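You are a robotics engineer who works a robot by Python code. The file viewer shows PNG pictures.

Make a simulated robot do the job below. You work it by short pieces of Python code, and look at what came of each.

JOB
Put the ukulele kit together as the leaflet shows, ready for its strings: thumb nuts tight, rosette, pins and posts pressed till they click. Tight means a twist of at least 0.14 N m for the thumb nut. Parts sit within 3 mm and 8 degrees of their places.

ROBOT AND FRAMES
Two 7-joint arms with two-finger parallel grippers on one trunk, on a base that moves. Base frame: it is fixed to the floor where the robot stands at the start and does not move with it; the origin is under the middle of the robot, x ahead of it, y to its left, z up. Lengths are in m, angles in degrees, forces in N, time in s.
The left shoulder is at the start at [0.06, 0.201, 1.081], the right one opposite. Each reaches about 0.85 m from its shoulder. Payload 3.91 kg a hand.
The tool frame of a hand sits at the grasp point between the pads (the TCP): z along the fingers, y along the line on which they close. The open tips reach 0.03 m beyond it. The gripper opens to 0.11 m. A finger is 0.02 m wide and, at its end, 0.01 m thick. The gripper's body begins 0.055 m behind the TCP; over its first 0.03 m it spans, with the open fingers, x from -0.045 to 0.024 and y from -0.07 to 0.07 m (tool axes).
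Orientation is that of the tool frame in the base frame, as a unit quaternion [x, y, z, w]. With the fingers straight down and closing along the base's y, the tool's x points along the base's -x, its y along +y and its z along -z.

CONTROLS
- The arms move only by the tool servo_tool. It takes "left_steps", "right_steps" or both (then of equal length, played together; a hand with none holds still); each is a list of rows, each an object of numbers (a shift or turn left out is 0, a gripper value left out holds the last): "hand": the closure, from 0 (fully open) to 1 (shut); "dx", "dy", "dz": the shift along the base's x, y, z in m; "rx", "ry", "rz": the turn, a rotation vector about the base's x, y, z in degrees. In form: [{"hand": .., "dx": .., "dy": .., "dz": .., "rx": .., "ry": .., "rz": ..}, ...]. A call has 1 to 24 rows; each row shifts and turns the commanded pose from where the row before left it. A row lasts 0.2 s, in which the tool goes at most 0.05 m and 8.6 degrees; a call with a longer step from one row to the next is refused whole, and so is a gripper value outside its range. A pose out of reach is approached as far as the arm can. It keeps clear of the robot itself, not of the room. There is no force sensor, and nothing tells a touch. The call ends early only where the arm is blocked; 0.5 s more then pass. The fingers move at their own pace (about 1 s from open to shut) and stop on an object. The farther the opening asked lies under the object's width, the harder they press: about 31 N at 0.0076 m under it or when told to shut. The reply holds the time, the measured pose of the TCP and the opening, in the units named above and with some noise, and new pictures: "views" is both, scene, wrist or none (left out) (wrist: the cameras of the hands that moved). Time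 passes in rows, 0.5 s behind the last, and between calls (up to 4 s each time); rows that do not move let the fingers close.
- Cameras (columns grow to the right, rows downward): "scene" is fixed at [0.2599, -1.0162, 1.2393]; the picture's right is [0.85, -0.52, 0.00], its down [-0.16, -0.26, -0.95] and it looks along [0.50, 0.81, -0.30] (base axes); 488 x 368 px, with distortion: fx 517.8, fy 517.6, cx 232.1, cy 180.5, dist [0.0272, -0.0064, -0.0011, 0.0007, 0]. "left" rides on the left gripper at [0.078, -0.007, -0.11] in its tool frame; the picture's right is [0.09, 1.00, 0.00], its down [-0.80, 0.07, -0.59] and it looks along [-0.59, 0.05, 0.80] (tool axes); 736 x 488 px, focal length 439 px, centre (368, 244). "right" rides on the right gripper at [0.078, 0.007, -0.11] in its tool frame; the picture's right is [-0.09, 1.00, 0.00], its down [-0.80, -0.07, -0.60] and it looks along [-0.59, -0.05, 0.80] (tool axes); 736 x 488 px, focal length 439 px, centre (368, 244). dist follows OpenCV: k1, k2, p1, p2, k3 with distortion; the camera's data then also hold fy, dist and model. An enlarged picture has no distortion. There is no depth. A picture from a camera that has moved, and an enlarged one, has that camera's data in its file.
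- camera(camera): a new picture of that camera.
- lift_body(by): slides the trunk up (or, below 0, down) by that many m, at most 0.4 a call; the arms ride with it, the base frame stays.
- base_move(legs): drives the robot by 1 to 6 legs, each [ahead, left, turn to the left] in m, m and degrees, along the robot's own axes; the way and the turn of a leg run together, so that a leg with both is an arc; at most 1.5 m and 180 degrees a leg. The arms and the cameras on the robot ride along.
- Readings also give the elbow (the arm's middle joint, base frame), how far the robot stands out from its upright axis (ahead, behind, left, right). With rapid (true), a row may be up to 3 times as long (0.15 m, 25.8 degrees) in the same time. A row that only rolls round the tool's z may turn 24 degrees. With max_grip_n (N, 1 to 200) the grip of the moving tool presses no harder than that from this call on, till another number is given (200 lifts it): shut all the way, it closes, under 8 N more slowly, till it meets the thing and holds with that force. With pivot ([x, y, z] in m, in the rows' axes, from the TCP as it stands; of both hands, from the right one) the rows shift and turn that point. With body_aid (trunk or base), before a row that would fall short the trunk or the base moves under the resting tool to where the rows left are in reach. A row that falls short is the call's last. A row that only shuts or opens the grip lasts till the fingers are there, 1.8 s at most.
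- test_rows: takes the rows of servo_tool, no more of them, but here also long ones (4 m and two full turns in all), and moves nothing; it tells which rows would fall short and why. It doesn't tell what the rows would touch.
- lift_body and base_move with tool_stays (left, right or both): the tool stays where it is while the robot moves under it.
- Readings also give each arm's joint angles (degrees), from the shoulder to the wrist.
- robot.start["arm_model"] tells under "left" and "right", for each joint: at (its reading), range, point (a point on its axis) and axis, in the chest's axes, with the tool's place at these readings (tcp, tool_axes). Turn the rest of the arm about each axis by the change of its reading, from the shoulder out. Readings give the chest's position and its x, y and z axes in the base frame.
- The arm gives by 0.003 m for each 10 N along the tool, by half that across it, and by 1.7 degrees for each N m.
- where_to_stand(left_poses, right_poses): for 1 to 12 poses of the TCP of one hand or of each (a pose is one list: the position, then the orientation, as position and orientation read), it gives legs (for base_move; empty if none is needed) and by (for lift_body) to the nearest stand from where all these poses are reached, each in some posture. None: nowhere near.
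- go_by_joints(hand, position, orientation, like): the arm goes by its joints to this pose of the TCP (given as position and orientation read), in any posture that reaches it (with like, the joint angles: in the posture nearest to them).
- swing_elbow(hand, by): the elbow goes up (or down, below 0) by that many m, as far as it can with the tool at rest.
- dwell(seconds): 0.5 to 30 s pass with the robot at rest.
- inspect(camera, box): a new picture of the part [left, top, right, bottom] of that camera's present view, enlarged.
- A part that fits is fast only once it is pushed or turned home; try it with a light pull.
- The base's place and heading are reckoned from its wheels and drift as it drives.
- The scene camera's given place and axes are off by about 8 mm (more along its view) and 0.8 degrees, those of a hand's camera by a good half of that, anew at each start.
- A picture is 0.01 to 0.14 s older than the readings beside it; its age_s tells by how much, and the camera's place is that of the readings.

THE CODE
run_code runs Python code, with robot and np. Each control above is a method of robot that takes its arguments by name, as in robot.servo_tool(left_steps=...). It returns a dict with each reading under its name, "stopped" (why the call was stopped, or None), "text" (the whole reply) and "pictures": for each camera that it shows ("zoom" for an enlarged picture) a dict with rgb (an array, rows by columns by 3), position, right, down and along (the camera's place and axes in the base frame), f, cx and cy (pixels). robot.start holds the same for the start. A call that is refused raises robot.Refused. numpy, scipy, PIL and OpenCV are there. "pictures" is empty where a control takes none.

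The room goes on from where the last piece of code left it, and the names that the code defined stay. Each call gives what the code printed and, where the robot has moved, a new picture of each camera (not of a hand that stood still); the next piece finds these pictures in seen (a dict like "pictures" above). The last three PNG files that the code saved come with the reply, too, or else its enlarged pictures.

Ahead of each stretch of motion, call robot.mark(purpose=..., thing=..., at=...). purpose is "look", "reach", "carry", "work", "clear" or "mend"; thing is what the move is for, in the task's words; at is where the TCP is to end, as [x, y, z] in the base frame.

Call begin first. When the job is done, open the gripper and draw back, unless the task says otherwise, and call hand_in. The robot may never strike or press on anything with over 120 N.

Request:
begin()

```text
The code runs in /workdir/runs/start0.
t: 0.0
left_position: [0.4324, 0.1019, 1.1263]
left_orientation: [0.0, 1.0, 0.0, 0.001]
left_opening: 0.1101
left_joint angles: [-24.3, 24.2, -0.1, 87.5, -18.2, 78.2, 29.6]
left_elbow: [0.1853, 0.2549, 1.3902]
right_position: [0.2894, -0.5108, 1.0905]
right_orientation: [0.0, 1.0, 0.0, 0.001]
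right_opening: 0.1099
right_joint angles: [42.6, 3.4, 1.4, 93.5, -16.5, 70.9, -37.3]
right_elbow: [0.076, -0.3299, 1.3927]
trunk travel left (down, up): [-0.525, 0.065]
robot x, y, heading: [0.0029, 0.0056, -0.2]
stands out: [0.482, 0.291, 0.323, 0.58]
chest position: [-0.0155, -0.0008, 1.0817]
chest axes: [[0.9999, 0.0, 0.0152], [0.0, 1.0, 0.0008], [-0.0152, -0.0008, 0.9999]]
at 0 s; pictures: scene, right, left
```

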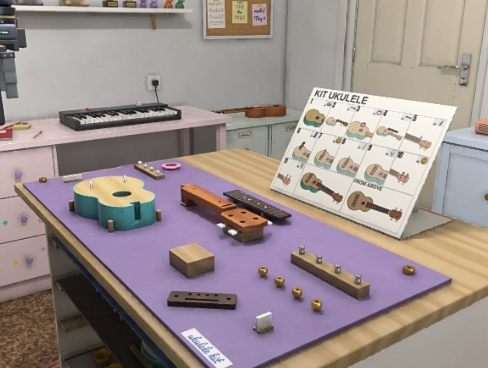

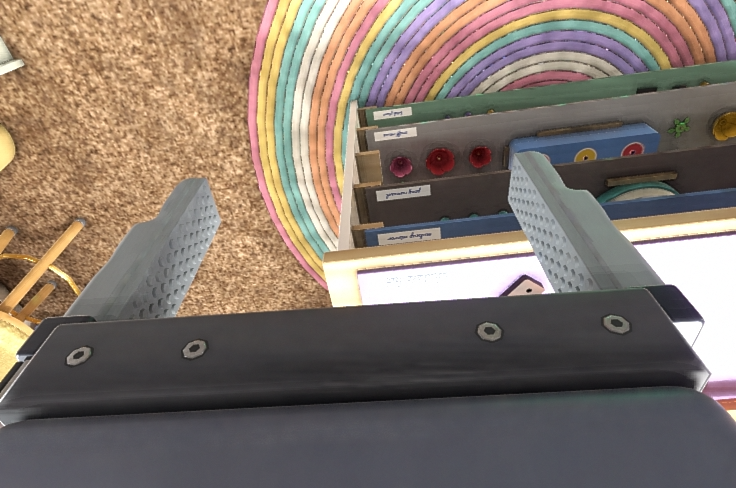

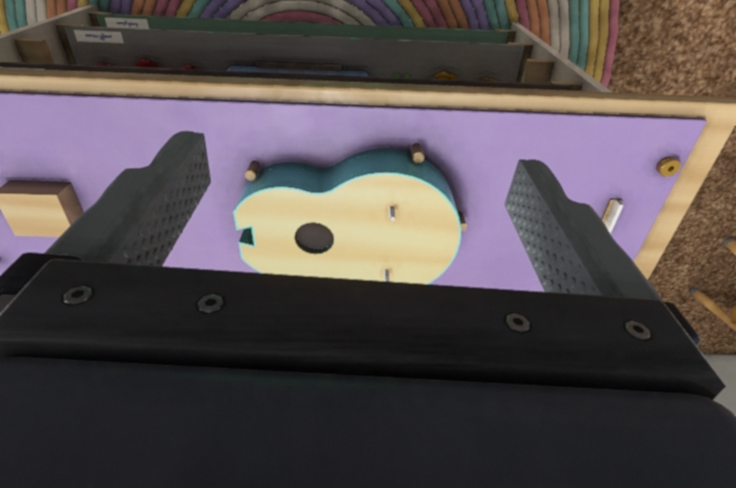

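```python
from PIL import Image
import cv2
print(robot.start.keys())
print(robot.start['arm_model'])
for k,v in robot.start['pictures'].items():
    print(k,{a:b for a,b in v.items() if a!='rgb'})
def save(p,name):
    Image.fromarray(np.asarray(p['rgb']).astype(np.uint8)).save(name)
r=robot.inspect(camera='scene',box=[265,80,465,245])
print(r['text'])
z=r['pictures']['zoom'];print(z['rgb'].shape,{a:b for a,b in z.items() if a!='rgb'})
save(z,'a.png')
```

```text
dict_keys(['stopped', 'text', 't', 'left_position', 'left_orientation', 'left_opening', 'left_joint angles', 'left_elbow', 'right_position', 'right_orientation', 'right_opening', 'right_joint angles', 'right_elbow', 'trunk travel left (down, up)', 'robot x, y, heading', 'stands out', 'chest position', 'chest axes', 'pictures', 'arm_model'])
{'left': {'at': [-24.33, 24.19, -0.14, 87.46, -18.23, 78.2, 29.63], 'range': [[-129.0, 129.0], [-84.0, 118.0], [-147.0, 147.0], [2.0, 152.0], [-164.0, 164.0], [-115.0, 115.0], [-172.0, 172.0]], 'point': [[0.0741, 0.147, -0.1546], [0.0764, 0.2023, -0.0035], [0.1157, 0.218, 0.0887], [0.2073, 0.2546, 0.3037], [0.2916, 0.2063, 0.2809], [0.4708, 0.1035, 0.2324], [0.4688, 0.1035, 0.1624]], 'axis': [[0.0143, 0.3436, 0.939], [0.4072, 0.8557, -0.3194], [-0.3873, -0.1549, -0.9089], [0.4052, 0.8569, -0.3187], [-0.8446, 0.4843, 0.2285], [0.4944, 0.8691, -0.0149], [0.0288, 0.0007, 0.9996]], 'slides': [False, False, False, False, False, False, False], 'tcp': [0.4649, 0.1034, 0.0275], 'tool_axes': [[-0.9996, 0.0001, 0.0288], [0.0001, 1.0, -0.0007], [-0.0288, -0.0007, -0.9996]]}, 'right': {'at': [42.58, 3.38, 1.41, 93.47, -16.49, 70.91, -37.3], 'range': [[-129.0, 129.0], [-84.0, 118.0], [-147.0, 147.0], [2.0, 152.0], [-164.0, 164.0], [-115.0, 115.0], [-172.0, 172.0]], 'point': [[0.0741, -0.1455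, -0.1544], [0.0764, -0.2006, -0.0032], [0.0822, -0.239, 0.0905], [0.0959, -0.3287, 0.309], [0.17, -0.3859, 0.2744], [0.3274, -0.5076, 0.2007], [0.3255, -0.5077, 0.1307]], 'axis': [[-0.0143, 0.3422, -0.9395], [0.6804, 0.6918, 0.2416], [0.0575, -0.3791, 0.9236], [0.6623, 0.7067, 0.2488], [0.7422, -0.5733, -0.3471], [0.6059, 0.7953, -0.0181], [-0.0279, -0.0015, -0.9996]], 'slides': [False, False, False, False, False, False, False], 'tcp': [0.3217, -0.5079, -0.0042], 'tool_axes': [[-0.9996, 0.0002, 0.0279], [0.0001, 1.0, -0.0015], [-0.0279, -0.0015, -0.9996]]}}
scene {'position': array([ 0.2599, -1.0162,  1.2393]), 'right': array([ 0.8537, -0.5207,  0.    ]), 'down': array([-0.1572, -0.2577, -0.9533]), 'along': array([ 0.4964,  0.8139, -0.3019]), 'f': 517.8, 'cx': 232.1, 'cy': 180.5, 'fy': 517.6, 'dist': array([ 0.0272, -0.0064, -0.0011,  0.0007,  0.    ]), 'model': 'radial', 'age_s': 0.027}
right {'position': array([ 0.211 , -0.502 ,  1.1984]), 'right': array([ 8.830e-02,  9.961e-01, -5.000e-04]), 'down': array([ 0.8002, -0.0706,  0.5956]), 'along': array([ 0.5932, -0.053 , -0.8033]), 'f': 438.8, 'cx': 368.0, 'cy': 244.0, 'age_s': 0.039}
left {'position': array([0.3528, 0.0944, 1.2384]), 'right': array([-0.0887,  0.996 ,  0.0012]), 'down': array([0.8   , 0.0705, 0.5958]), 'along': array([ 0.5934,  0.0538, -0.8031]), 'f': 438.8, 'cx': 368.0, 'cy': 244.0, 'age_s': 0.022}
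2.26 times; it has an f, cx and cy of its own
(372, 488, 3) {'position': array([ 0.2599, -1.0162,  1.2393]), 'right': array([ 0.8537, -0.5207,  0.    ]), 'down': array([-0.1572, -0.2577, -0.9533]), 'along': array([ 0.4964,  0.8139, -0.3019]), 'f': 1169.4, 'cx': -54.6, 'cy': 226.6, 'age_s': 0.027}
at 0 s; pictures: a.png
```

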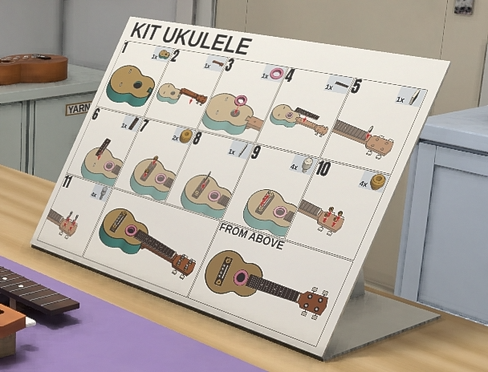

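```python
def zoom(cam,box):
    return robot.inspect(camera=cam,box=list(box))['pictures']['zoom']
def mosaic(cam,box,S=6,tw=80,th=60):
    # undistorted mosaic at S x ; returns pic dict
    base=robot.camera(camera=cam)['pictures'][cam]
    l,t,r,b=box
    F=base['f']*S
    cx=(base['cx']-l)*S; cy=(base['cy']-t)*S
    W=int((r-l)*S);H=int((b-t)*S)
    out=np.zeros((H,W,3),np.float32);wt=np.zeros((H,W),np.float32)
    Hh,Ww=base['rgb'].shape[:2]
    xs=np.arange(l-2,r,tw-8); ys=np.arange(t-2,b,th-8)
    for y in ys:
        for x in xs:
            x0=int(min(max(x,0),Ww-tw));y0=int(min(max(y,0),Hh-th))
            z=zoom(cam,[x0,y0,x0+tw,y0+th])
            s=F/z['f']
            M=np.array([[s,0,cx-s*z['cx']],[0,s,cy-s*z['cy']]])
            h,w=z['rgb'].shape[:2]
            m=np.minimum.outer(np.minimum(np.arange(h)+1,h-np.arange(h)),np.minimum(np.arange(w)+1,w-np.arange(w))).astype(np.float32)
            im=cv2.warpAffine(z['rgb'].astype(np.float32),M,(W,H),flags=cv2.INTER_CUBIC)
            mm=cv2.warpAffine(np.maximum(m-2,0),M,(W,H))
            out+=im*mm[...,None];wt+=mm
    out=np.clip(out/np.maximum(wt,1e-6)[...,None],0,255).astype(np.uint8)
    return dict(rgb=out,f=F,cx=cx,cy=cy,position=base['position'],right=base['right'],down=base['down'],along=base['along'])
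leaf=mosaic('scene',[265,80,465,245])
save(leaf,'leaf.png')
```

```text
at 0 s; pictures: leaf.png
```

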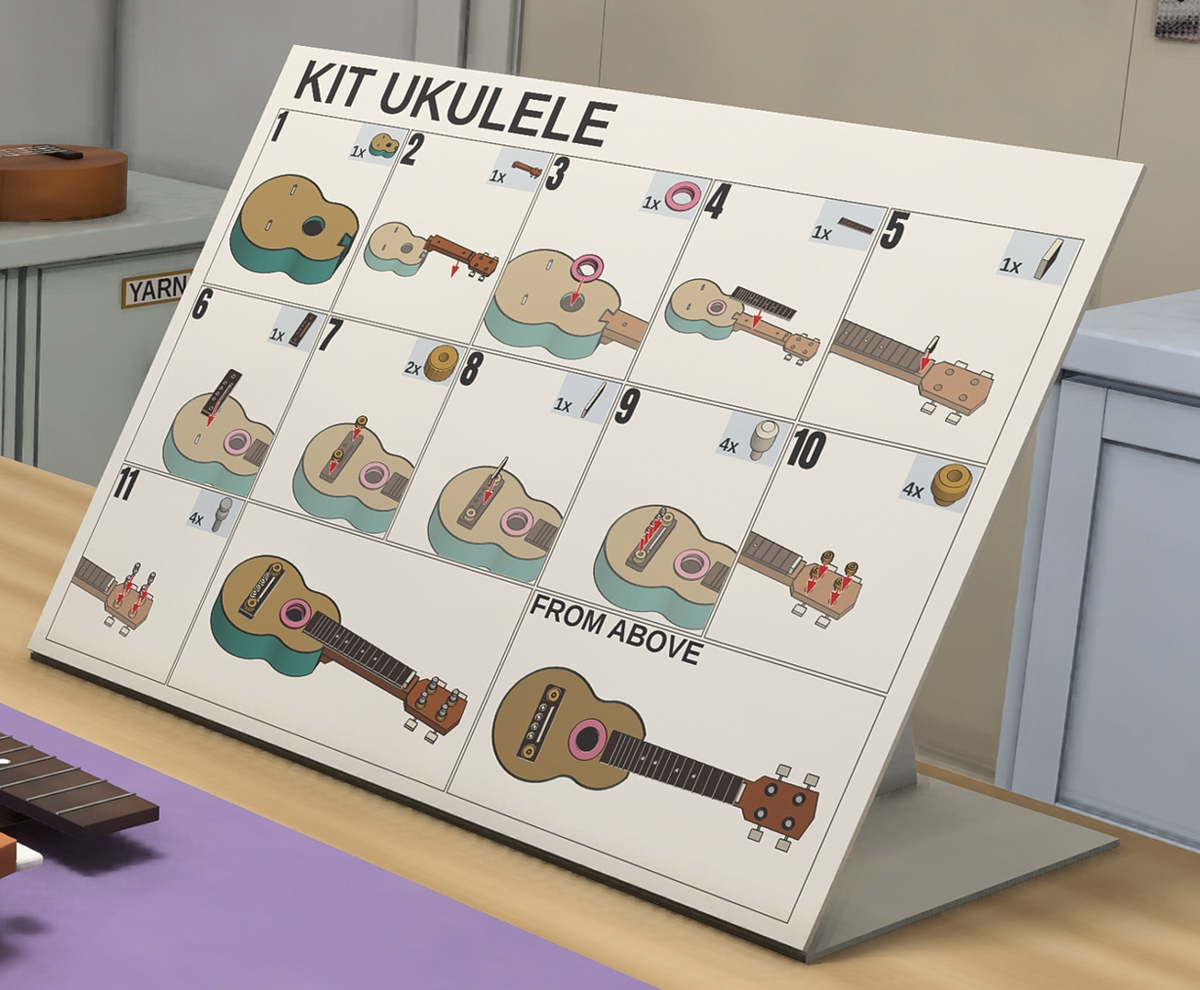

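```python
src=np.float32([[294,45],[1146,164],[805,950],[28,648]])
W,H=2400,1700
Hm=cv2.getPerspectiveTransform(src,np.float32([[0,0],[W,0],[W,H],[0,H]]))
rect=cv2.warpPerspective(leaf['rgb'],Hm,(W,H),flags=cv2.INTER_CUBIC)
Image.fromarray(rect[150:1150,:1400]).save('r1.png')
Image.fromarray(rect[150:1150,1000:]).save('r2.png')
Image.fromarray(rect[1100:,:]).resize((1800,450)).save('r3.png')
```

```text
at 0 s; pictures: r1.png, r2.png, r3.png
```

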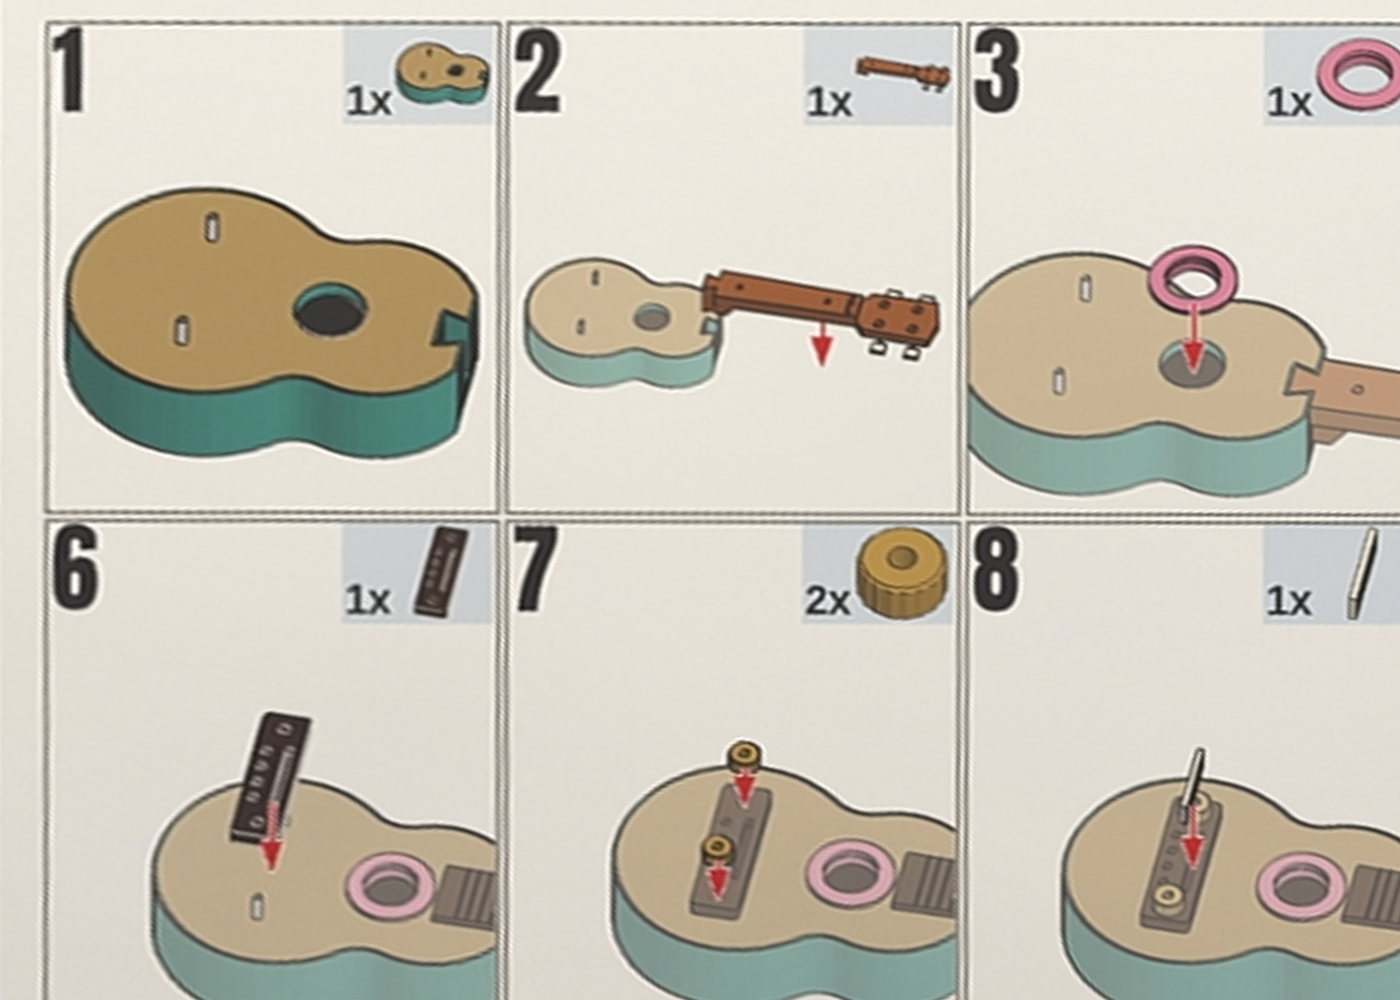

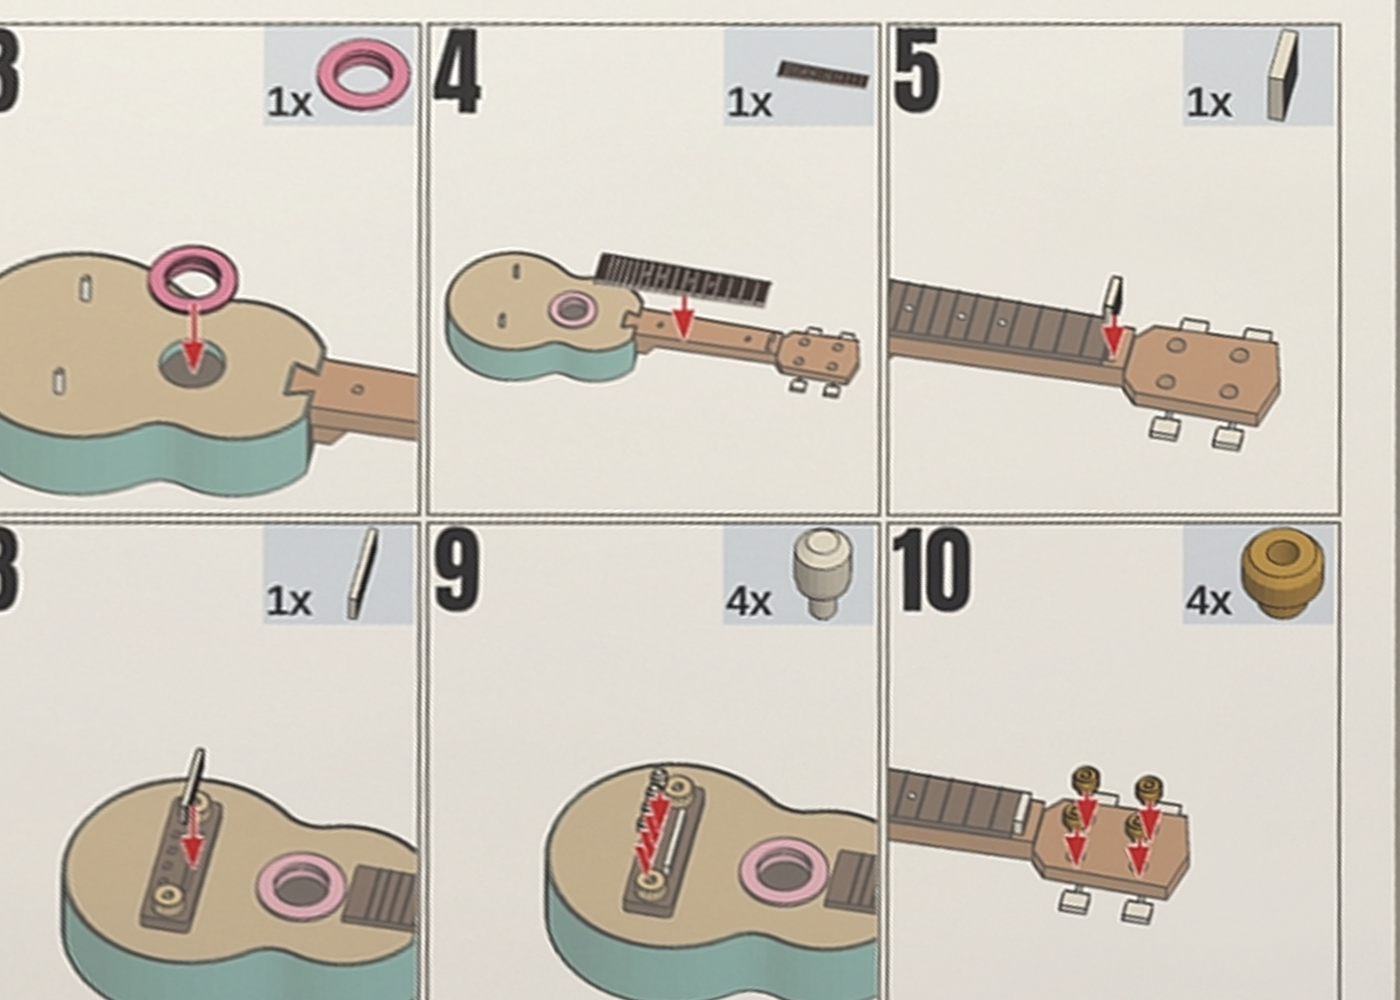

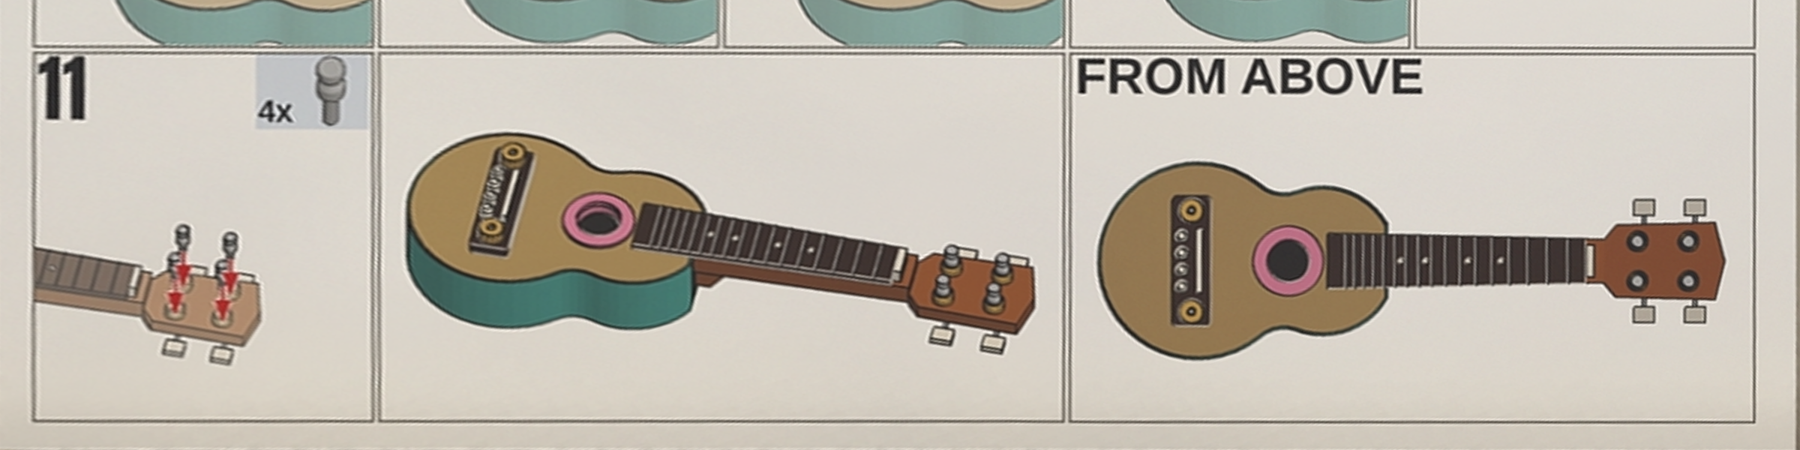

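```python
m1=mosaic('scene',[15,145,215,255]);save(m1,'m1.png')
m2=mosaic('scene',[160,170,320,290]);save(m2,'m2.png')
m3=mosaic('scene',[155,235,455,368]);save(m3,'m3.png')
```

```text
at 0 s; pictures: m1.png, m2.png, m3.png
```

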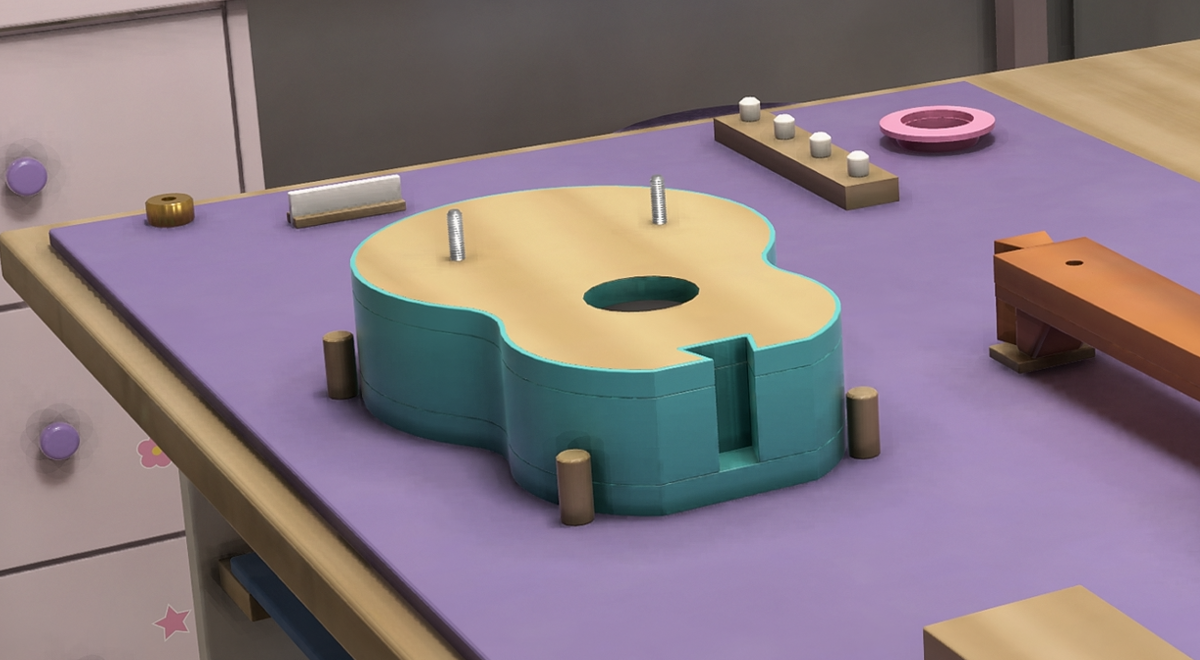

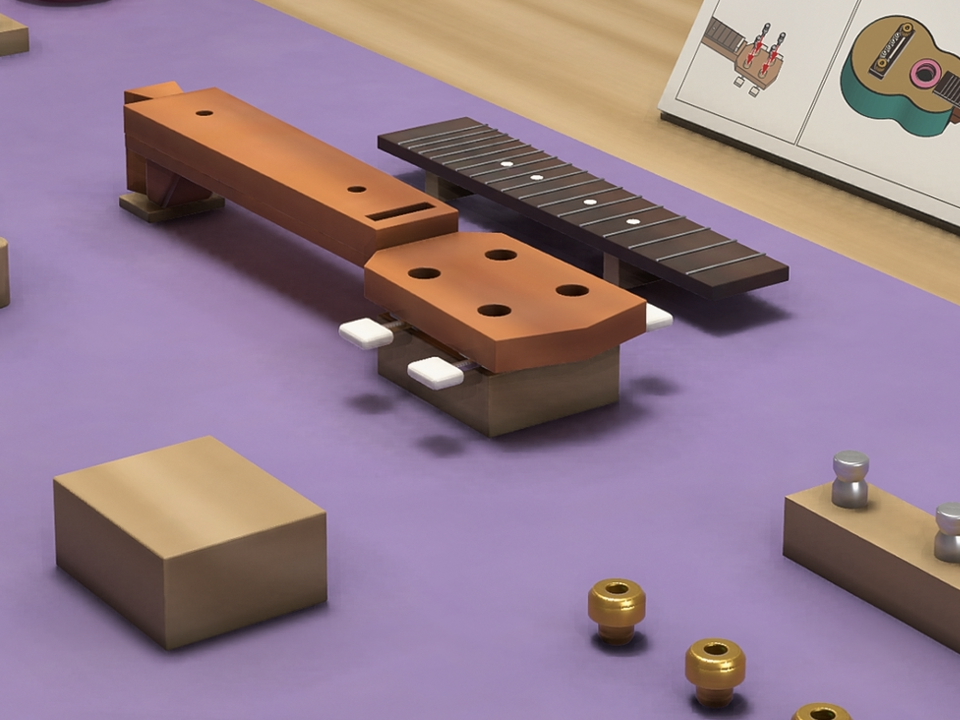

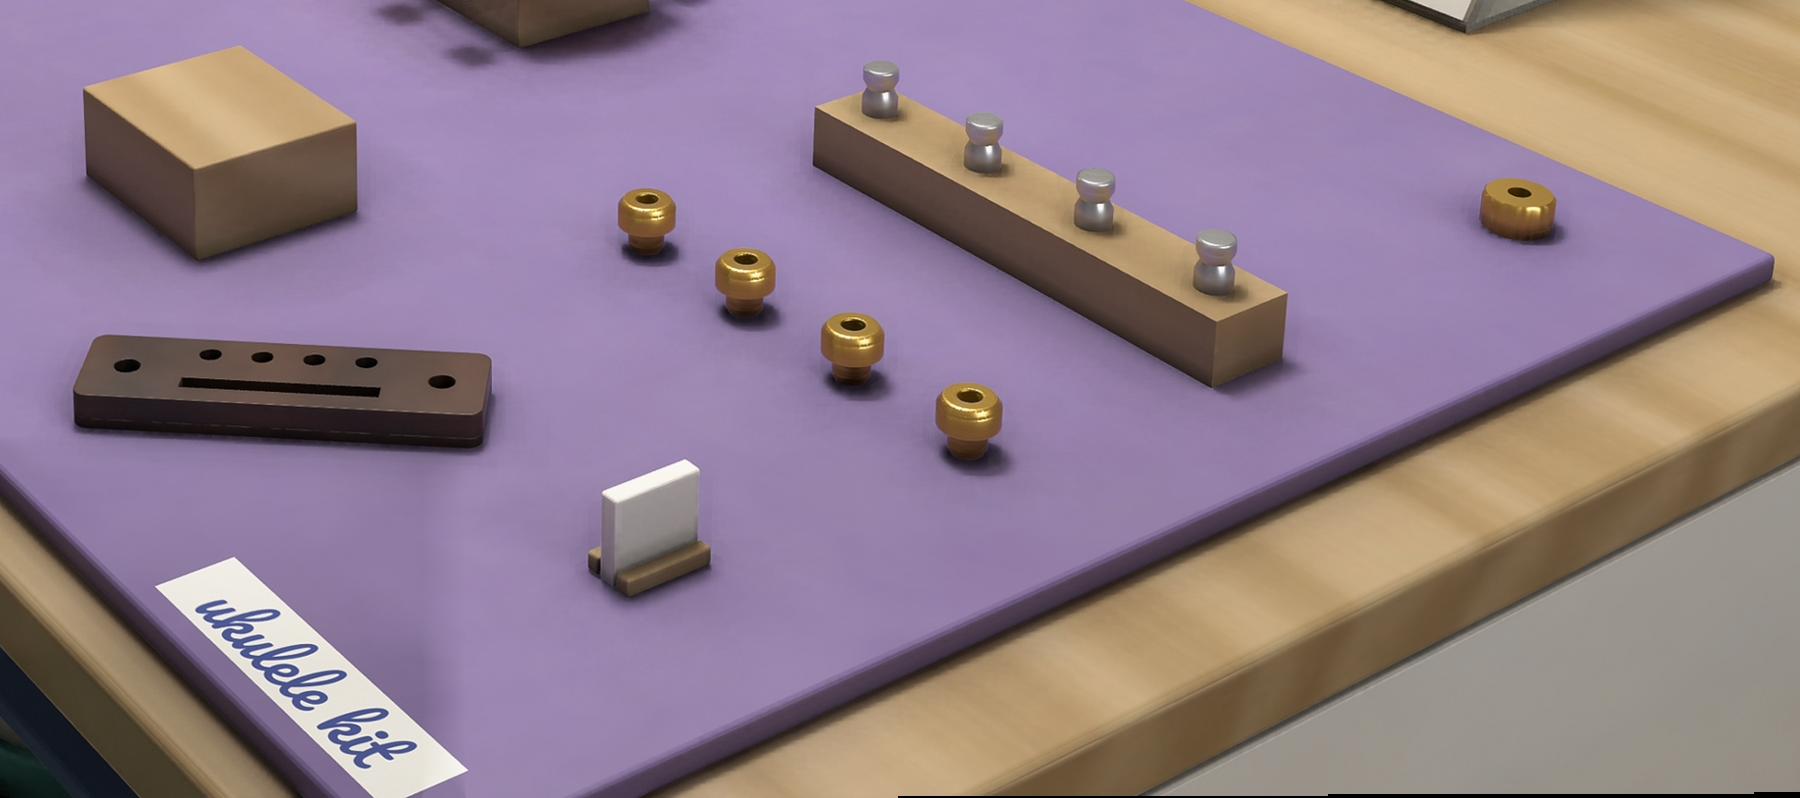

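```python
def getstate():
    r=robot.camera(camera='left')
    return r
r=robot.camera(camera='left');print(r['text']); print(r.keys())
z=zoom('left',[200,120,500,300]);print(z['rgb'].shape,z['f']);save(z,'a.png')
z=zoom('left',[560,80,736,260]);save(z,'b.png')
z=zoom('left',[0,120,200,300]);save(z,'c.png')
```

```text
taken
dict_keys(['stopped', 'text', 'taken', 'pictures'])
(488, 736, 3) 1076.6
at 0 s; pictures: a.png, b.png, c.png
```

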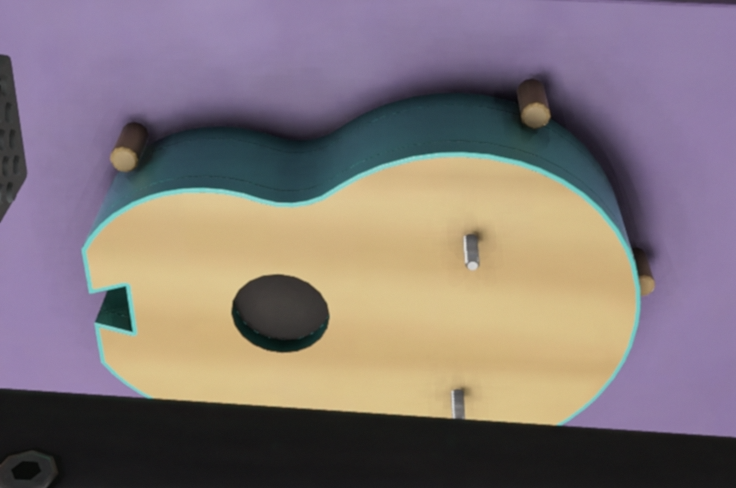

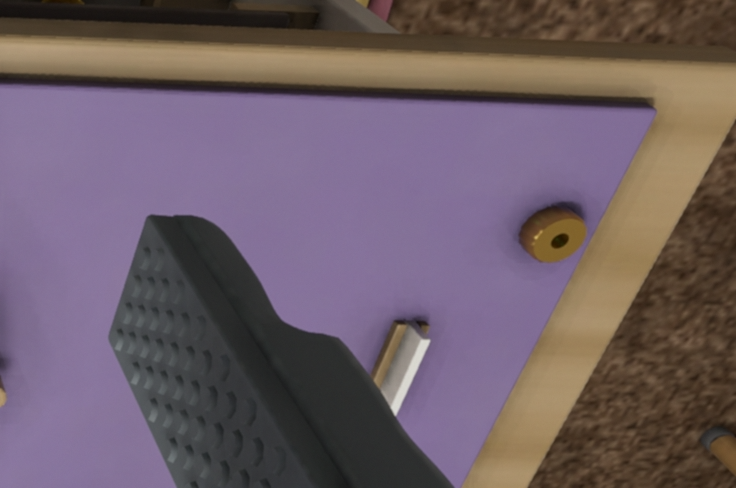

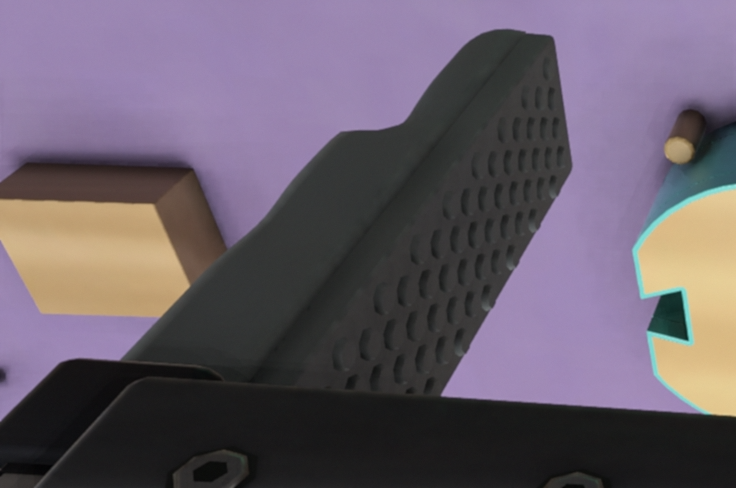

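```python
from scipy.spatial.transform import Rotation as Rot
from scipy.optimize import least_squares
np.set_printoptions(precision=4,suppress=True,linewidth=150)
def ray(p,u,v):
    d=p['right']*(u-p['cx'])/p['f']+p['down']*(v-p['cy'])/p['f']+p['along']
    return np.array(p['position']),d/np.linalg.norm(d)
def tri(*rs):
    A=np.zeros((3,3));b=np.zeros(3)
    for o,d in rs:
        P=np.eye(3)-np.outer(d,d);A+=P;b+=P@o
    X=np.linalg.solve(A,b)
    return X,[round(float(np.linalg.norm((np.eye(3)-np.outer(d,d))@(X-o))*1000),2) for o,d in rs]
def onz(p,u,v,z):
    o,d=ray(p,u,v);return o+d*(z-o[2])/d[2]
def proj(p,X):
    X=np.asarray(X,float)-p['position']
    z=X@p['along']
    return np.stack([p['cx']+p['f']*(X@p['right'])/z,p['cy']+p['f']*(X@p['down'])/z],-1)
la=zoom('left',[200,120,500,300]);lb=zoom('left',[560,80,736,260]);lc=zoom('left',[0,120,200,300])
for n,a,b in [('stud1 top',ray(m1,455,212),ray(la,472.5,265)),('stud1 base',ray(m1,458,259),ray(la,471,237)),('hole',ray(m1,641,293),ray(la,280.5,313)),
   ('dove near in',ray(m1,683,350),ray(la,129,286)),('dove far in',ray(m1,748,337),ray(la,133,332)),('peg',ray(m1,574,456),ray(la,124,158)),('peg2',ray(m1,338,337),ray(la,536,115)),
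   ('nutL',ray(m1,169,199),ray(lb,560,240)),('matcorner',ray(m1,50,230),ray(lb,656,107)),
   ('block',ray(m3,83,91),ray(lc,155,203))]:
    print(n,*tri(a,b))
```

```text
stud1 top [0.5821 0.1399 0.8767] [4.05, 4.05]
stud1 base [0.5815 0.1401 0.8571] [3.71, 3.71]
hole [0.6274 0.0624 0.8577] [3.23, 3.23]
dove near in [ 0.6197 -0.0024  0.8564] [3.27, 3.27]
dove far in [ 0.6443 -0.0023  0.8567] [3.08, 3.08]
peg [ 0.5751 -0.0079  0.8262] [2.98, 2.98]
peg2 [0.539  0.1637 0.8254] [4.26, 4.26]
nutL [0.5336 0.4384 0.8104] [5.38, 5.38]
matcorner [0.4829 0.4578 0.7976] [4.92, 4.92]
block [ 0.6153 -0.2132  0.8308] [2.36, 2.36]
at 0 s; pictures: 056_zoom.png, 057_zoom.png, 058_zoom.png
```

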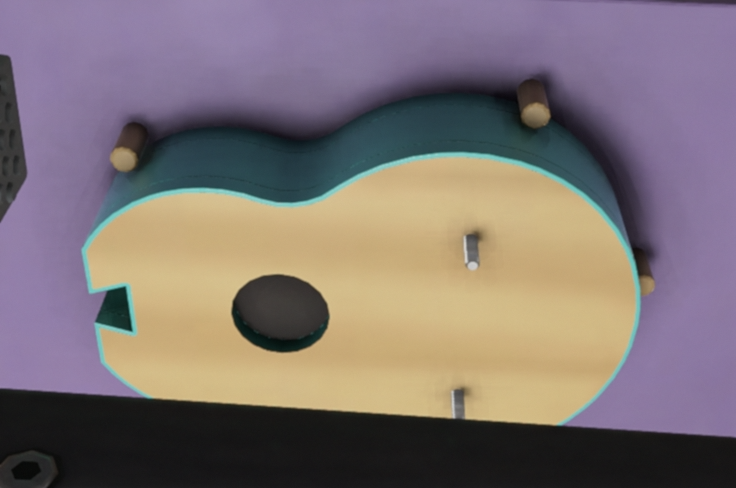

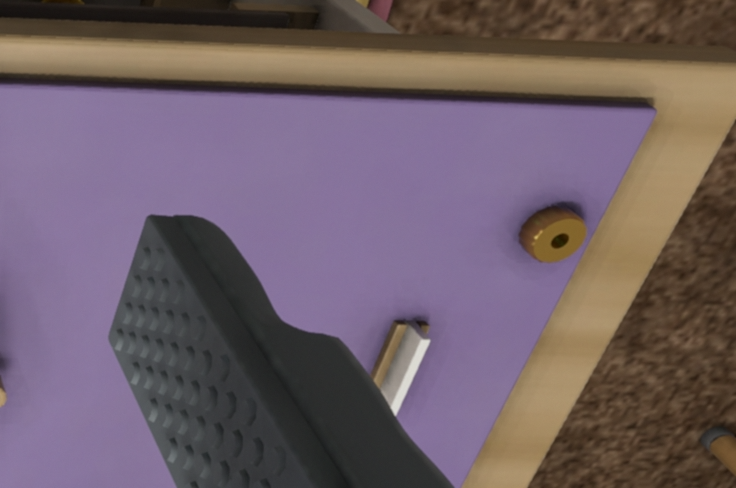

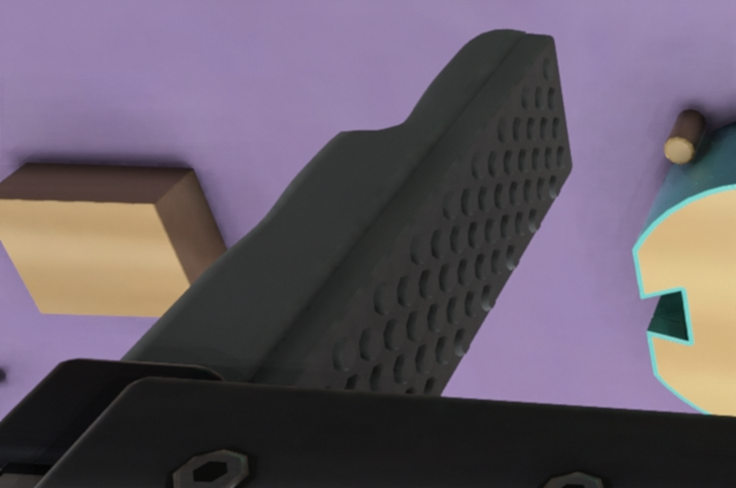

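```python
Z0=0.803
def foot_top(p,foot,top,z0=Z0):
    F=onz(p,*foot,z0); o,d=ray(p,*top)
    t=np.dot((F-o)[:2],d[:2])/np.dot(d[:2],d[:2]); return F,(o+t*d)[2]-z0
for n,p,f,t in [('matLL',m1,(50,230),(50,230)),('matLR',m1,(965,82),(965,82)),('matRR',m3,(1773,258),(1773,258)),
  ('bodycorner',m1,(663,514),(655,371)),('blockfront',m3,(199,259),(194,168)),('blockL',m3,(86,175),(83,91)),('blockR',m3,(357,210),(356,123)),
  ('headblock',m2,(492,436),(490,378)),('headblockR',m2,(619,402),(619,348)),('heelblock',m2,(152,222),(152,211)),('postrack',m3,(1215,387),(1216,321)),('postrack2',m3,(813,164),(815,108)),
  ('bush1',m3,(646,247),(647,198)),('bush2',m3,(744,308),(745,259)),('bush3',m3,(852,376),(853,324)),('bush4',m3,(967,451),(969,396)),('tnutR',m3,(1517,226),(1519,192)),('tnutL',m1,(171,220),(169,199)),
  ('nut',m3,(609,583),(608,496)),('bridge',m3,(80,427),(78,395)),('bridge',m3,(480,446),(483,416)),('pinrack',m1,(847,209),(846,186)),('pinrack2',m1,(714,139),(713,119)),('ros',m1,(938,141),(937,120)),('saddle',m1,(292,224),(291,195)),('saddle2',m1,(402,208),(399,176))]:
    print(n,*foot_top(p,f,t))
print('neck holes',[onz(m2,*q,0.848) for q in [(204,113),(356,189),(400,211)]])
print('head holes',[onz(m2,*q,0.842) for q in [(424,273),(501,255),(494,310),(572,290)]])
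print('fret',[onz(m2,*q,0.826) for q in [(377,136),(467,117),(715,286),(789,266)]])
print('bridge',[onz(m3,*q,0.814) for q in [(126,366),(441,382),(210,354),(366,362),(180,382),(380,392)]])
print('leaf',[onz(leaf,*q,0.798) for q in [(28,655),(808,962),(1119,843)]])
```

```text
matLL [0.4749 0.4363 0.803 ] 0.0
matLR [0.9439 0.4531 0.803 ] 0.0
matRR [ 1.0093 -0.5216  0.803 ] 0.0
bodycorner [ 0.5979 -0.0245  0.803 ] 0.05425594209997897
blockfront [ 0.617 -0.283  0.803] 0.029337784794164823
blockL [ 0.6116 -0.2168  0.803 ] 0.02833810081346655
blockR [ 0.6715 -0.2804  0.803 ] 0.028780485552189927
headblock [ 0.7774 -0.2062  0.803 ] 0.021193433104965465
headblockR [ 0.8301 -0.2052  0.803 ] 0.020171822725323918
heelblock [0.7715 0.0385 0.803 ] 0.0046865972919934995
postrack [ 0.8185 -0.4898  0.803 ] 0.01980990588088527
postrack2 [ 0.8073 -0.3274  0.803 ] 0.019070692330355965
bush1 [ 0.7325 -0.3449  0.803 ] 0.015952774723784313
bush2 [ 0.7356 -0.389   0.803 ] 0.015445304340834354
bush3 [ 0.7385 -0.4343  0.803 ] 0.01582390735340844
bush4 [ 0.7406 -0.4797  0.803 ] 0.01614832585721293
tnutR [ 0.9613 -0.4691  0.803 ] 0.011119575382920632
tnutL [0.5255 0.423  0.803 ] 0.010138918794934892
nut [ 0.6282 -0.4802  0.803 ] 0.024051525704560484
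bridge [ 0.5488 -0.349   0.803 ] 0.00955517317546939
bridge [ 0.6339 -0.4117  0.803 ] 0.008872158599976143
pinrack [0.7988 0.2761 0.803 ] 0.011235364070616982
pinrack2 [0.7887 0.4194 0.803 ] 0.010446528313979964
ros [0.8834 0.3575 0.803 ] 0.010955173828013254
saddle [0.5717 0.3878 0.803 ] 0.013880786416672675
saddle2 [0.6219 0.3859 0.803 ] 0.01563642965292089
neck holes [array([0.7916, 0.0298, 0.848 ]), array([ 0.7987, -0.0783,  0.848 ]), array([ 0.8006, -0.1069,  0.848 ])]
head holes [array([ 0.7842, -0.1508,  0.842 ]), array([ 0.8165, -0.1502,  0.842 ]), array([ 0.7867, -0.1924,  0.842 ]), array([ 0.8194, -0.191 ,  0.842 ])]
fret [array([0.8684, 0.0252, 0.826 ]), array([0.9128, 0.0268, 0.826 ]), array([ 0.8879, -0.1813,  0.826 ]), array([ 0.9227, -0.1794,  0.826 ])]
bridge [array([ 0.5648, -0.3443,  0.814 ]), array([ 0.6321, -0.395 ,  0.814 ]), array([ 0.5867, -0.3504,  0.814 ]), array([ 0.6203, -0.3758,  0.814 ]), array([ 0.5734, -0.3592,  0.814 ]), array([ 0.6159, -0.391 ,  0.814 ])]
leaf [array([1.0314, 0.0554, 0.798 ]), array([ 1.0679, -0.3569,  0.798 ]), array([ 1.254 , -0.3424,  0.798 ])]
at 0 s; pictures: none, as the robot has not moved
```

```python
import time
def Rdown(yaw=0,tilt=0):
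    # fingers down, closing along y at yaw 0; tilt>0 leans fingertips toward the yaw direction (+x)
    return Rot.from_euler('z',yaw,degrees=True)*Rot.from_euler('y',-tilt,degrees=True)*Rot.from_quat([0,1,0,0])
def P7(p,R): return [float(x) for x in p]+[float(x) for x in R.as_quat()]
print(Rdown(0,20).as_matrix())
for nm,kw in [('neck R',dict(right_poses=[P7([0.8,-0.07,0.86],Rdown(93)),P7([0.635,-0.14,0.87],Rdown(93))])),
 ('neck R-90',dict(right_poses=[P7([0.8,-0.07,0.86],Rdown(-87)),P7([0.635,-0.14,0.87],Rdown(-87))])),
 ('fret R',dict(right_poses=[P7([0.9,-0.07,0.85],Rdown(93))])),
 ('fret L',dict(left_poses=[P7([0.9,-0.07,0.85],Rdown(-87))])),
 ('ros',dict(left_poses=[P7([0.885,0.36,0.835],Rdown(0))])),
 ('tnut',dict(right_poses=[P7([0.96,-0.47,0.835],Rdown(0))])),
 ('tnut20',dict(right_poses=[P7([0.96,-0.47,0.835],Rdown(0,20))])),
 ]:
    print(nm,robot.where_to_stand(**kw)['text'])
rp=robot.camera(camera='right')['pictures']['right'];lp=robot.camera(camera='left')['pictures']['left']
print('table edge',onz(rp,326,256,0.797),onz(rp,735,211,0.797),onz(lp,0,72,0.797),onz(lp,735,101,0.797))
print('floor edge',onz(rp,350,102,0),onz(rp,735,63,0),onz(lp,88,11,0),onz(lp,515,22,0))
z=zoom('right',[300,40,736,320]);save(z,'a.png')
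```

```text
[[-0.9397  0.      0.342 ]
 [ 0.      1.      0.    ]
 [-0.342   0.     -0.9397]]
neck R legs: [[0.225, 0.075, 0.0]]
by: 0.0
neck R-90 legs: [[0.225, 0.075, 0.0]]
by: 0.0
fret R legs: [[0.225, 0.075, 0.0], [0.0, 0.0, 30.0]]
by: 0.0
fret L legs: [[0.225, -0.15, 0.0], [0.0, 0.0, -30.0]]
by: 0.0
ros legs: [[0.225, 0.15, 0.0], [0.0, 0.0, -30.0]]
by: 0.0
tnut legs: [[0.225, -0.375, 0.0], [0.0, 0.0, 60.0]]
by: 0.0
tnut20 legs: [[0.225, -0.225, 0.0], [0.0, 0.0, 30.0]]
by: 0.0
table edge [ 0.5204 -0.5786  0.797 ] [ 0.4981 -0.1304  0.797 ] [ 0.5035 -0.2498  0.797 ] [0.4673 0.4771 0.797 ]
floor edge [ 0.6088 -0.5874  0.    ] [0.5958 0.4221 0.    ] [ 0.6018 -0.5901  0.    ] [ 0.5311  0.489  -0.    ]
at 0 s; pictures: scene, a.png
```

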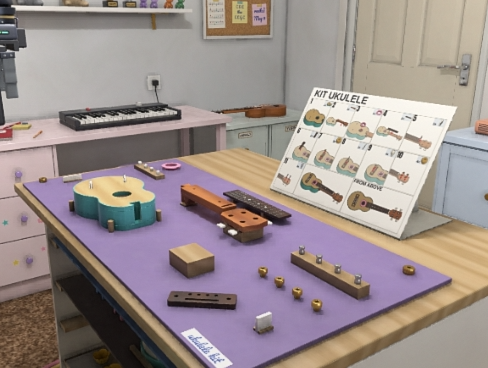

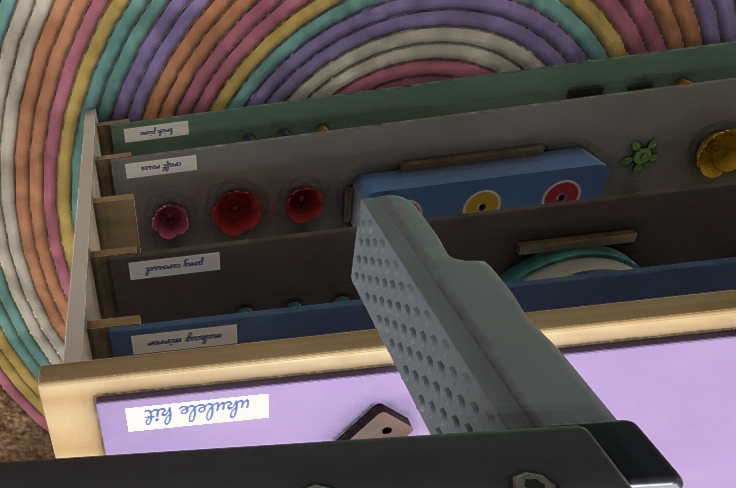

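```python
for i in range(4):
    p=robot.camera(camera='left')['pictures']['left'];print(['%.5f'%x for x in p['position']],['%.5f'%x for x in p['along']],p['age_s'])
print({k:v for k,v in robot.start.items() if k not in('pictures','arm_model','text')})
AM=robot.start['arm_model']
def fk(h,q):
    m=AM[h];R=np.eye(3);t=np.zeros(3);pts=[]
    for i in range(7):
        a=np.array(m['axis'][i]);a=a/np.linalg.norm(a);p=np.array(m['point'][i])
        pts.append(R@p+t)
        Ri=Rot.from_rotvec(a*np.radians(q[i]-m['at'][i])).as_matrix()
        t=R@(p-Ri@p)+t;R=R@Ri
    return R@np.array(m['tcp'])+t,R@np.array(m['tool_axes']).T,np.array(pts)
CH=np.array(robot.start['chest axes']).T;CP=np.array(robot.start['chest position'])
for h in ['left','right']:
    p,R,pts=fk(h,robot.start[h+'_joint angles']);print(CH@p+CP,robot.start[h+'_position'],CH@pts[3]+CP)
def ik(h,pos,R,q0,base=(0,0,0),dz=0):
    Rb=Rot.from_euler('z',base[2],degrees=True).as_matrix();tb=np.array([base[0],base[1],dz])
    lo,hi=np.array(AM[h]['range']).T
    q0=np.clip(q0,lo+1,hi-1)
    def f(q):
        p,Rr,_=fk(h,q);p=Rb@(CH@p+CP)+tb;Rr=Rb@CH@Rr
        return np.r_[(p-pos)*1000,Rot.from_matrix(Rr@R.as_matrix().T).as_rotvec()*300,(q-q0)*0.003]
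    s=least_squares(f,q0,bounds=(lo,hi));return s.x.round(0),np.linalg.norm(s.fun[:6]).round(1)
qL=np.array(robot.start['left_joint angles']);qR=np.array(robot.start['right_joint angles'])
B=(0.23,0,0)
for nm,h,p,R in [('neck','right',[0.8,-0.07,0.86],Rdown(93)),('neck','right',[0.8,-0.07,0.86],Rdown(-87)),('neck2','right',[0.635,-0.14,0.87],Rdown(93)),('neck2','right',[0.635,-0.14,0.87],Rdown(-87)),
 ('fret','right',[0.9,-0.07,0.85],Rdown(93)),('ros','left',[0.885,0.36,0.835],Rdown(0)),('tn','right',[0.96,-0.47,0.835],Rdown(-20,25)),('post','right',[0.83,-0.48,0.86],Rdown(0)),('tnL','left',[0.53,0.43,0.835],Rdown(0)),('stud','left',[0.58,0.14,0.9],Rdown(0)),('stud','right',[0.67,0.14,0.9],Rdown(0))]:
    print(nm,h,*ik(h,np.array(p),R,qL if h=='left' else qR,B))
```

```text
['0.35280', '0.09440', '1.23840'] ['0.59340', '0.05380', '-0.80310'] 0.022
['0.35280', '0.09440', '1.23840'] ['0.59340', '0.05380', '-0.80310'] 0.022
['0.35280', '0.09440', '1.23840'] ['0.59340', '0.05380', '-0.80310'] 0.022
['0.35280', '0.09440', '1.23840'] ['0.59340', '0.05380', '-0.80310'] 0.022
{'stopped': None, 't': 0.0, 'left_position': [0.4324, 0.1019, 1.1263], 'left_orientation': [0.0, 1.0, 0.0, 0.001], 'left_opening': 0.1101, 'left_joint angles': [-24.3, 24.2, -0.1, 87.5, -18.2, 78.2, 29.6], 'left_elbow': [0.1853, 0.2549, 1.3902], 'right_position': [0.2894, -0.5108, 1.0905], 'right_orientation': [0.0, 1.0, 0.0, 0.001], 'right_opening': 0.1099, 'right_joint angles': [42.6, 3.4, 1.4, 93.5, -16.5, 70.9, -37.3], 'right_elbow': [0.076, -0.3299, 1.3927], 'trunk travel left (down, up)': [-0.525, 0.065], 'robot x, y, heading': [0.0029, 0.0056, -0.2], 'stands out': [0.482, 0.291, 0.323, 0.58], 'chest position': [-0.0155, -0.0008, 1.0817], 'chest axes': [[0.9999, 0.0, 0.0152], [0.0, 1.0, 0.0008], [-0.0152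, -0.0008, 0.9999]]}
[0.4487 0.1024 1.1161] [0.4324, 0.1019, 1.1263] [0.1872 0.2536 1.3887]
[ 0.306  -0.5087  1.0817] [0.2894, -0.5108, 1.0905] [ 0.0758 -0.3298  1.3918]
neck right [ -5.  63.  14.  72. -39.  57. -56.] 0.0
neck right [-27.  65. -25.  72.   4.  51.  99.] 0.0
neck2 right [  4.  41.  16. 115. -51.  40. -40.] 0.0
neck2 right [-41.  49. -40. 115.  19.  30.  80.] 0.0
fret right [ -8.  81.   8.  33. -29.  73. -73.] 0.0
ros left [ 15.  71.  -1.  37. -20.  68.  -8.] 0.0
tn right [ 22.  77.  -3.  23. -17.  48.   2.] 0.0
post right [ 26.  62.  -0.  42. -19.  68. -20.] 0.0
tnL left [ 38.  28.  -7. 119. -30.  23. -17.] 0.0
stud left [-21.  31.  -9. 126. -30.  31.  39.] 0.0
stud right [-43.  64.  -3.  76. -15.  54.  52.] 0.0
at 0 s; pictures: none, as the robot has not moved
```

```python
import pickle,os
VIEWS={}
LAST=robot.start
def mosaic(cam,box,S=6):
    base=robot.camera(camera=cam)['pictures'][cam]
    Hh,Ww=base['rgb'].shape[:2]
    tw=int(Ww/S/1.08);th=int(Hh/S/1.08)
    l,t,r,b=box
    F=base['f']*S
    cx=(base['cx']-l)*S; cy=(base['cy']-t)*S
    W=int((r-l)*S);H=int((b-t)*S)
    out=np.zeros((H,W,3),np.float32);wt=np.zeros((H,W),np.float32)
    nx=max(1,int(np.ceil((r-l)/(tw-1))));ny=max(1,int(np.ceil((b-t)/(th-1))))
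    xs=np.linspace(l,r-tw,nx) if nx>1 else [(l+r-tw)/2]; ys=np.linspace(t,b-th,ny) if ny>1 else [(t+b-th)/2]
    for y in ys:
        for x in xs:
            x0=int(min(max(x,0),Ww-tw));y0=int(min(max(y,0),Hh-th))
            z=zoom(cam,[x0,y0,x0+tw,y0+th])
            s=F/z['f']
            M=np.array([[s,0,cx-s*z['cx']],[0,s,cy-s*z['cy']]])
            h,w=z['rgb'].shape[:2]
            m=np.minimum.outer(np.minimum(np.arange(h)+1,h-np.arange(h)),np.minimum(np.arange(w)+1,w-np.arange(w))).astype(np.float32)
            im=cv2.warpAffine(z['rgb'].astype(np.float32),M,(W,H),flags=cv2.INTER_CUBIC,borderMode=cv2.BORDER_REPLICATE)
            mm=cv2.warpAffine(m**2,M,(W,H))
            out+=im*mm[...,None];wt+=mm
    out=np.clip(out/np.maximum(wt,1e-6)[...,None],0,255).astype(np.uint8)
    return dict(rgb=out,f=F,cx=cx,cy=cy,position=base['position'],right=base['right'],down=base['down'],along=base['along'],cam=cam)
def grab(name,cam,box=None,S=3):
    if box is None: box=[0,0,736,340] if cam!='scene' else [10,140,460,368]
    v=mosaic(cam,box,S);v['name']=name
    v['rd']={k:x for k,x in LAST.items() if k not in('pictures','text','arm_model')}
    VIEWS[name]=v
    pickle.dump(v,open('v_%s.pkl'%name,'wb'))
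    return v
t0=time.time()
grab('L0','left');grab('R0','right');print(time.time()-t0)
grab('S0','scene',S=6);print(time.time()-t0)
robot.mark(purpose='reach',thing='neck',at=[0.515,-0.511,1.09])
LAST=robot.base_move(legs=[[0.225,0,0]]);print(LAST['text'])
```

```text
32.438294887542725
80.58294224739075
t: 2.1
left_position: [0.6648, 0.1008, 1.125]
left_orientation: [0.001, 1.0, 0.001, 0.0]
left_opening: 0.1101
left_joint angles: [-25.3, 21.4, 0.1, 90.8, -18.6, 77.3, 31.1]
left_elbow: [0.4, 0.2586, 1.3931]
right_position: [0.5195, -0.5099, 1.0896]
right_orientation: [0.002, 1.0, 0.001, 0.0]
right_opening: 0.1099
right_joint angles: [43.8, 1.0, 0.5, 95.6, -15.3, 69.9, -39.7]
right_elbow: [0.294, -0.3163, 1.3976]
trunk travel left (down, up): [-0.525, 0.065]
robot x, y, heading: [0.2289, 0.0006, -0.3]
stands out: [0.486, 0.287, 0.329, 0.579]
chest position: [0.2292, -0.0003, 1.086]
chest axes: [[1.0, -0.0022, -0.0016], [0.0022, 1.0, 0.0008], [0.0016, -0.0008, 1.0]]
at 2 s; pictures: scene, right, left, 133_zoom.png, 134_zoom.png, 135_zoom.png
```

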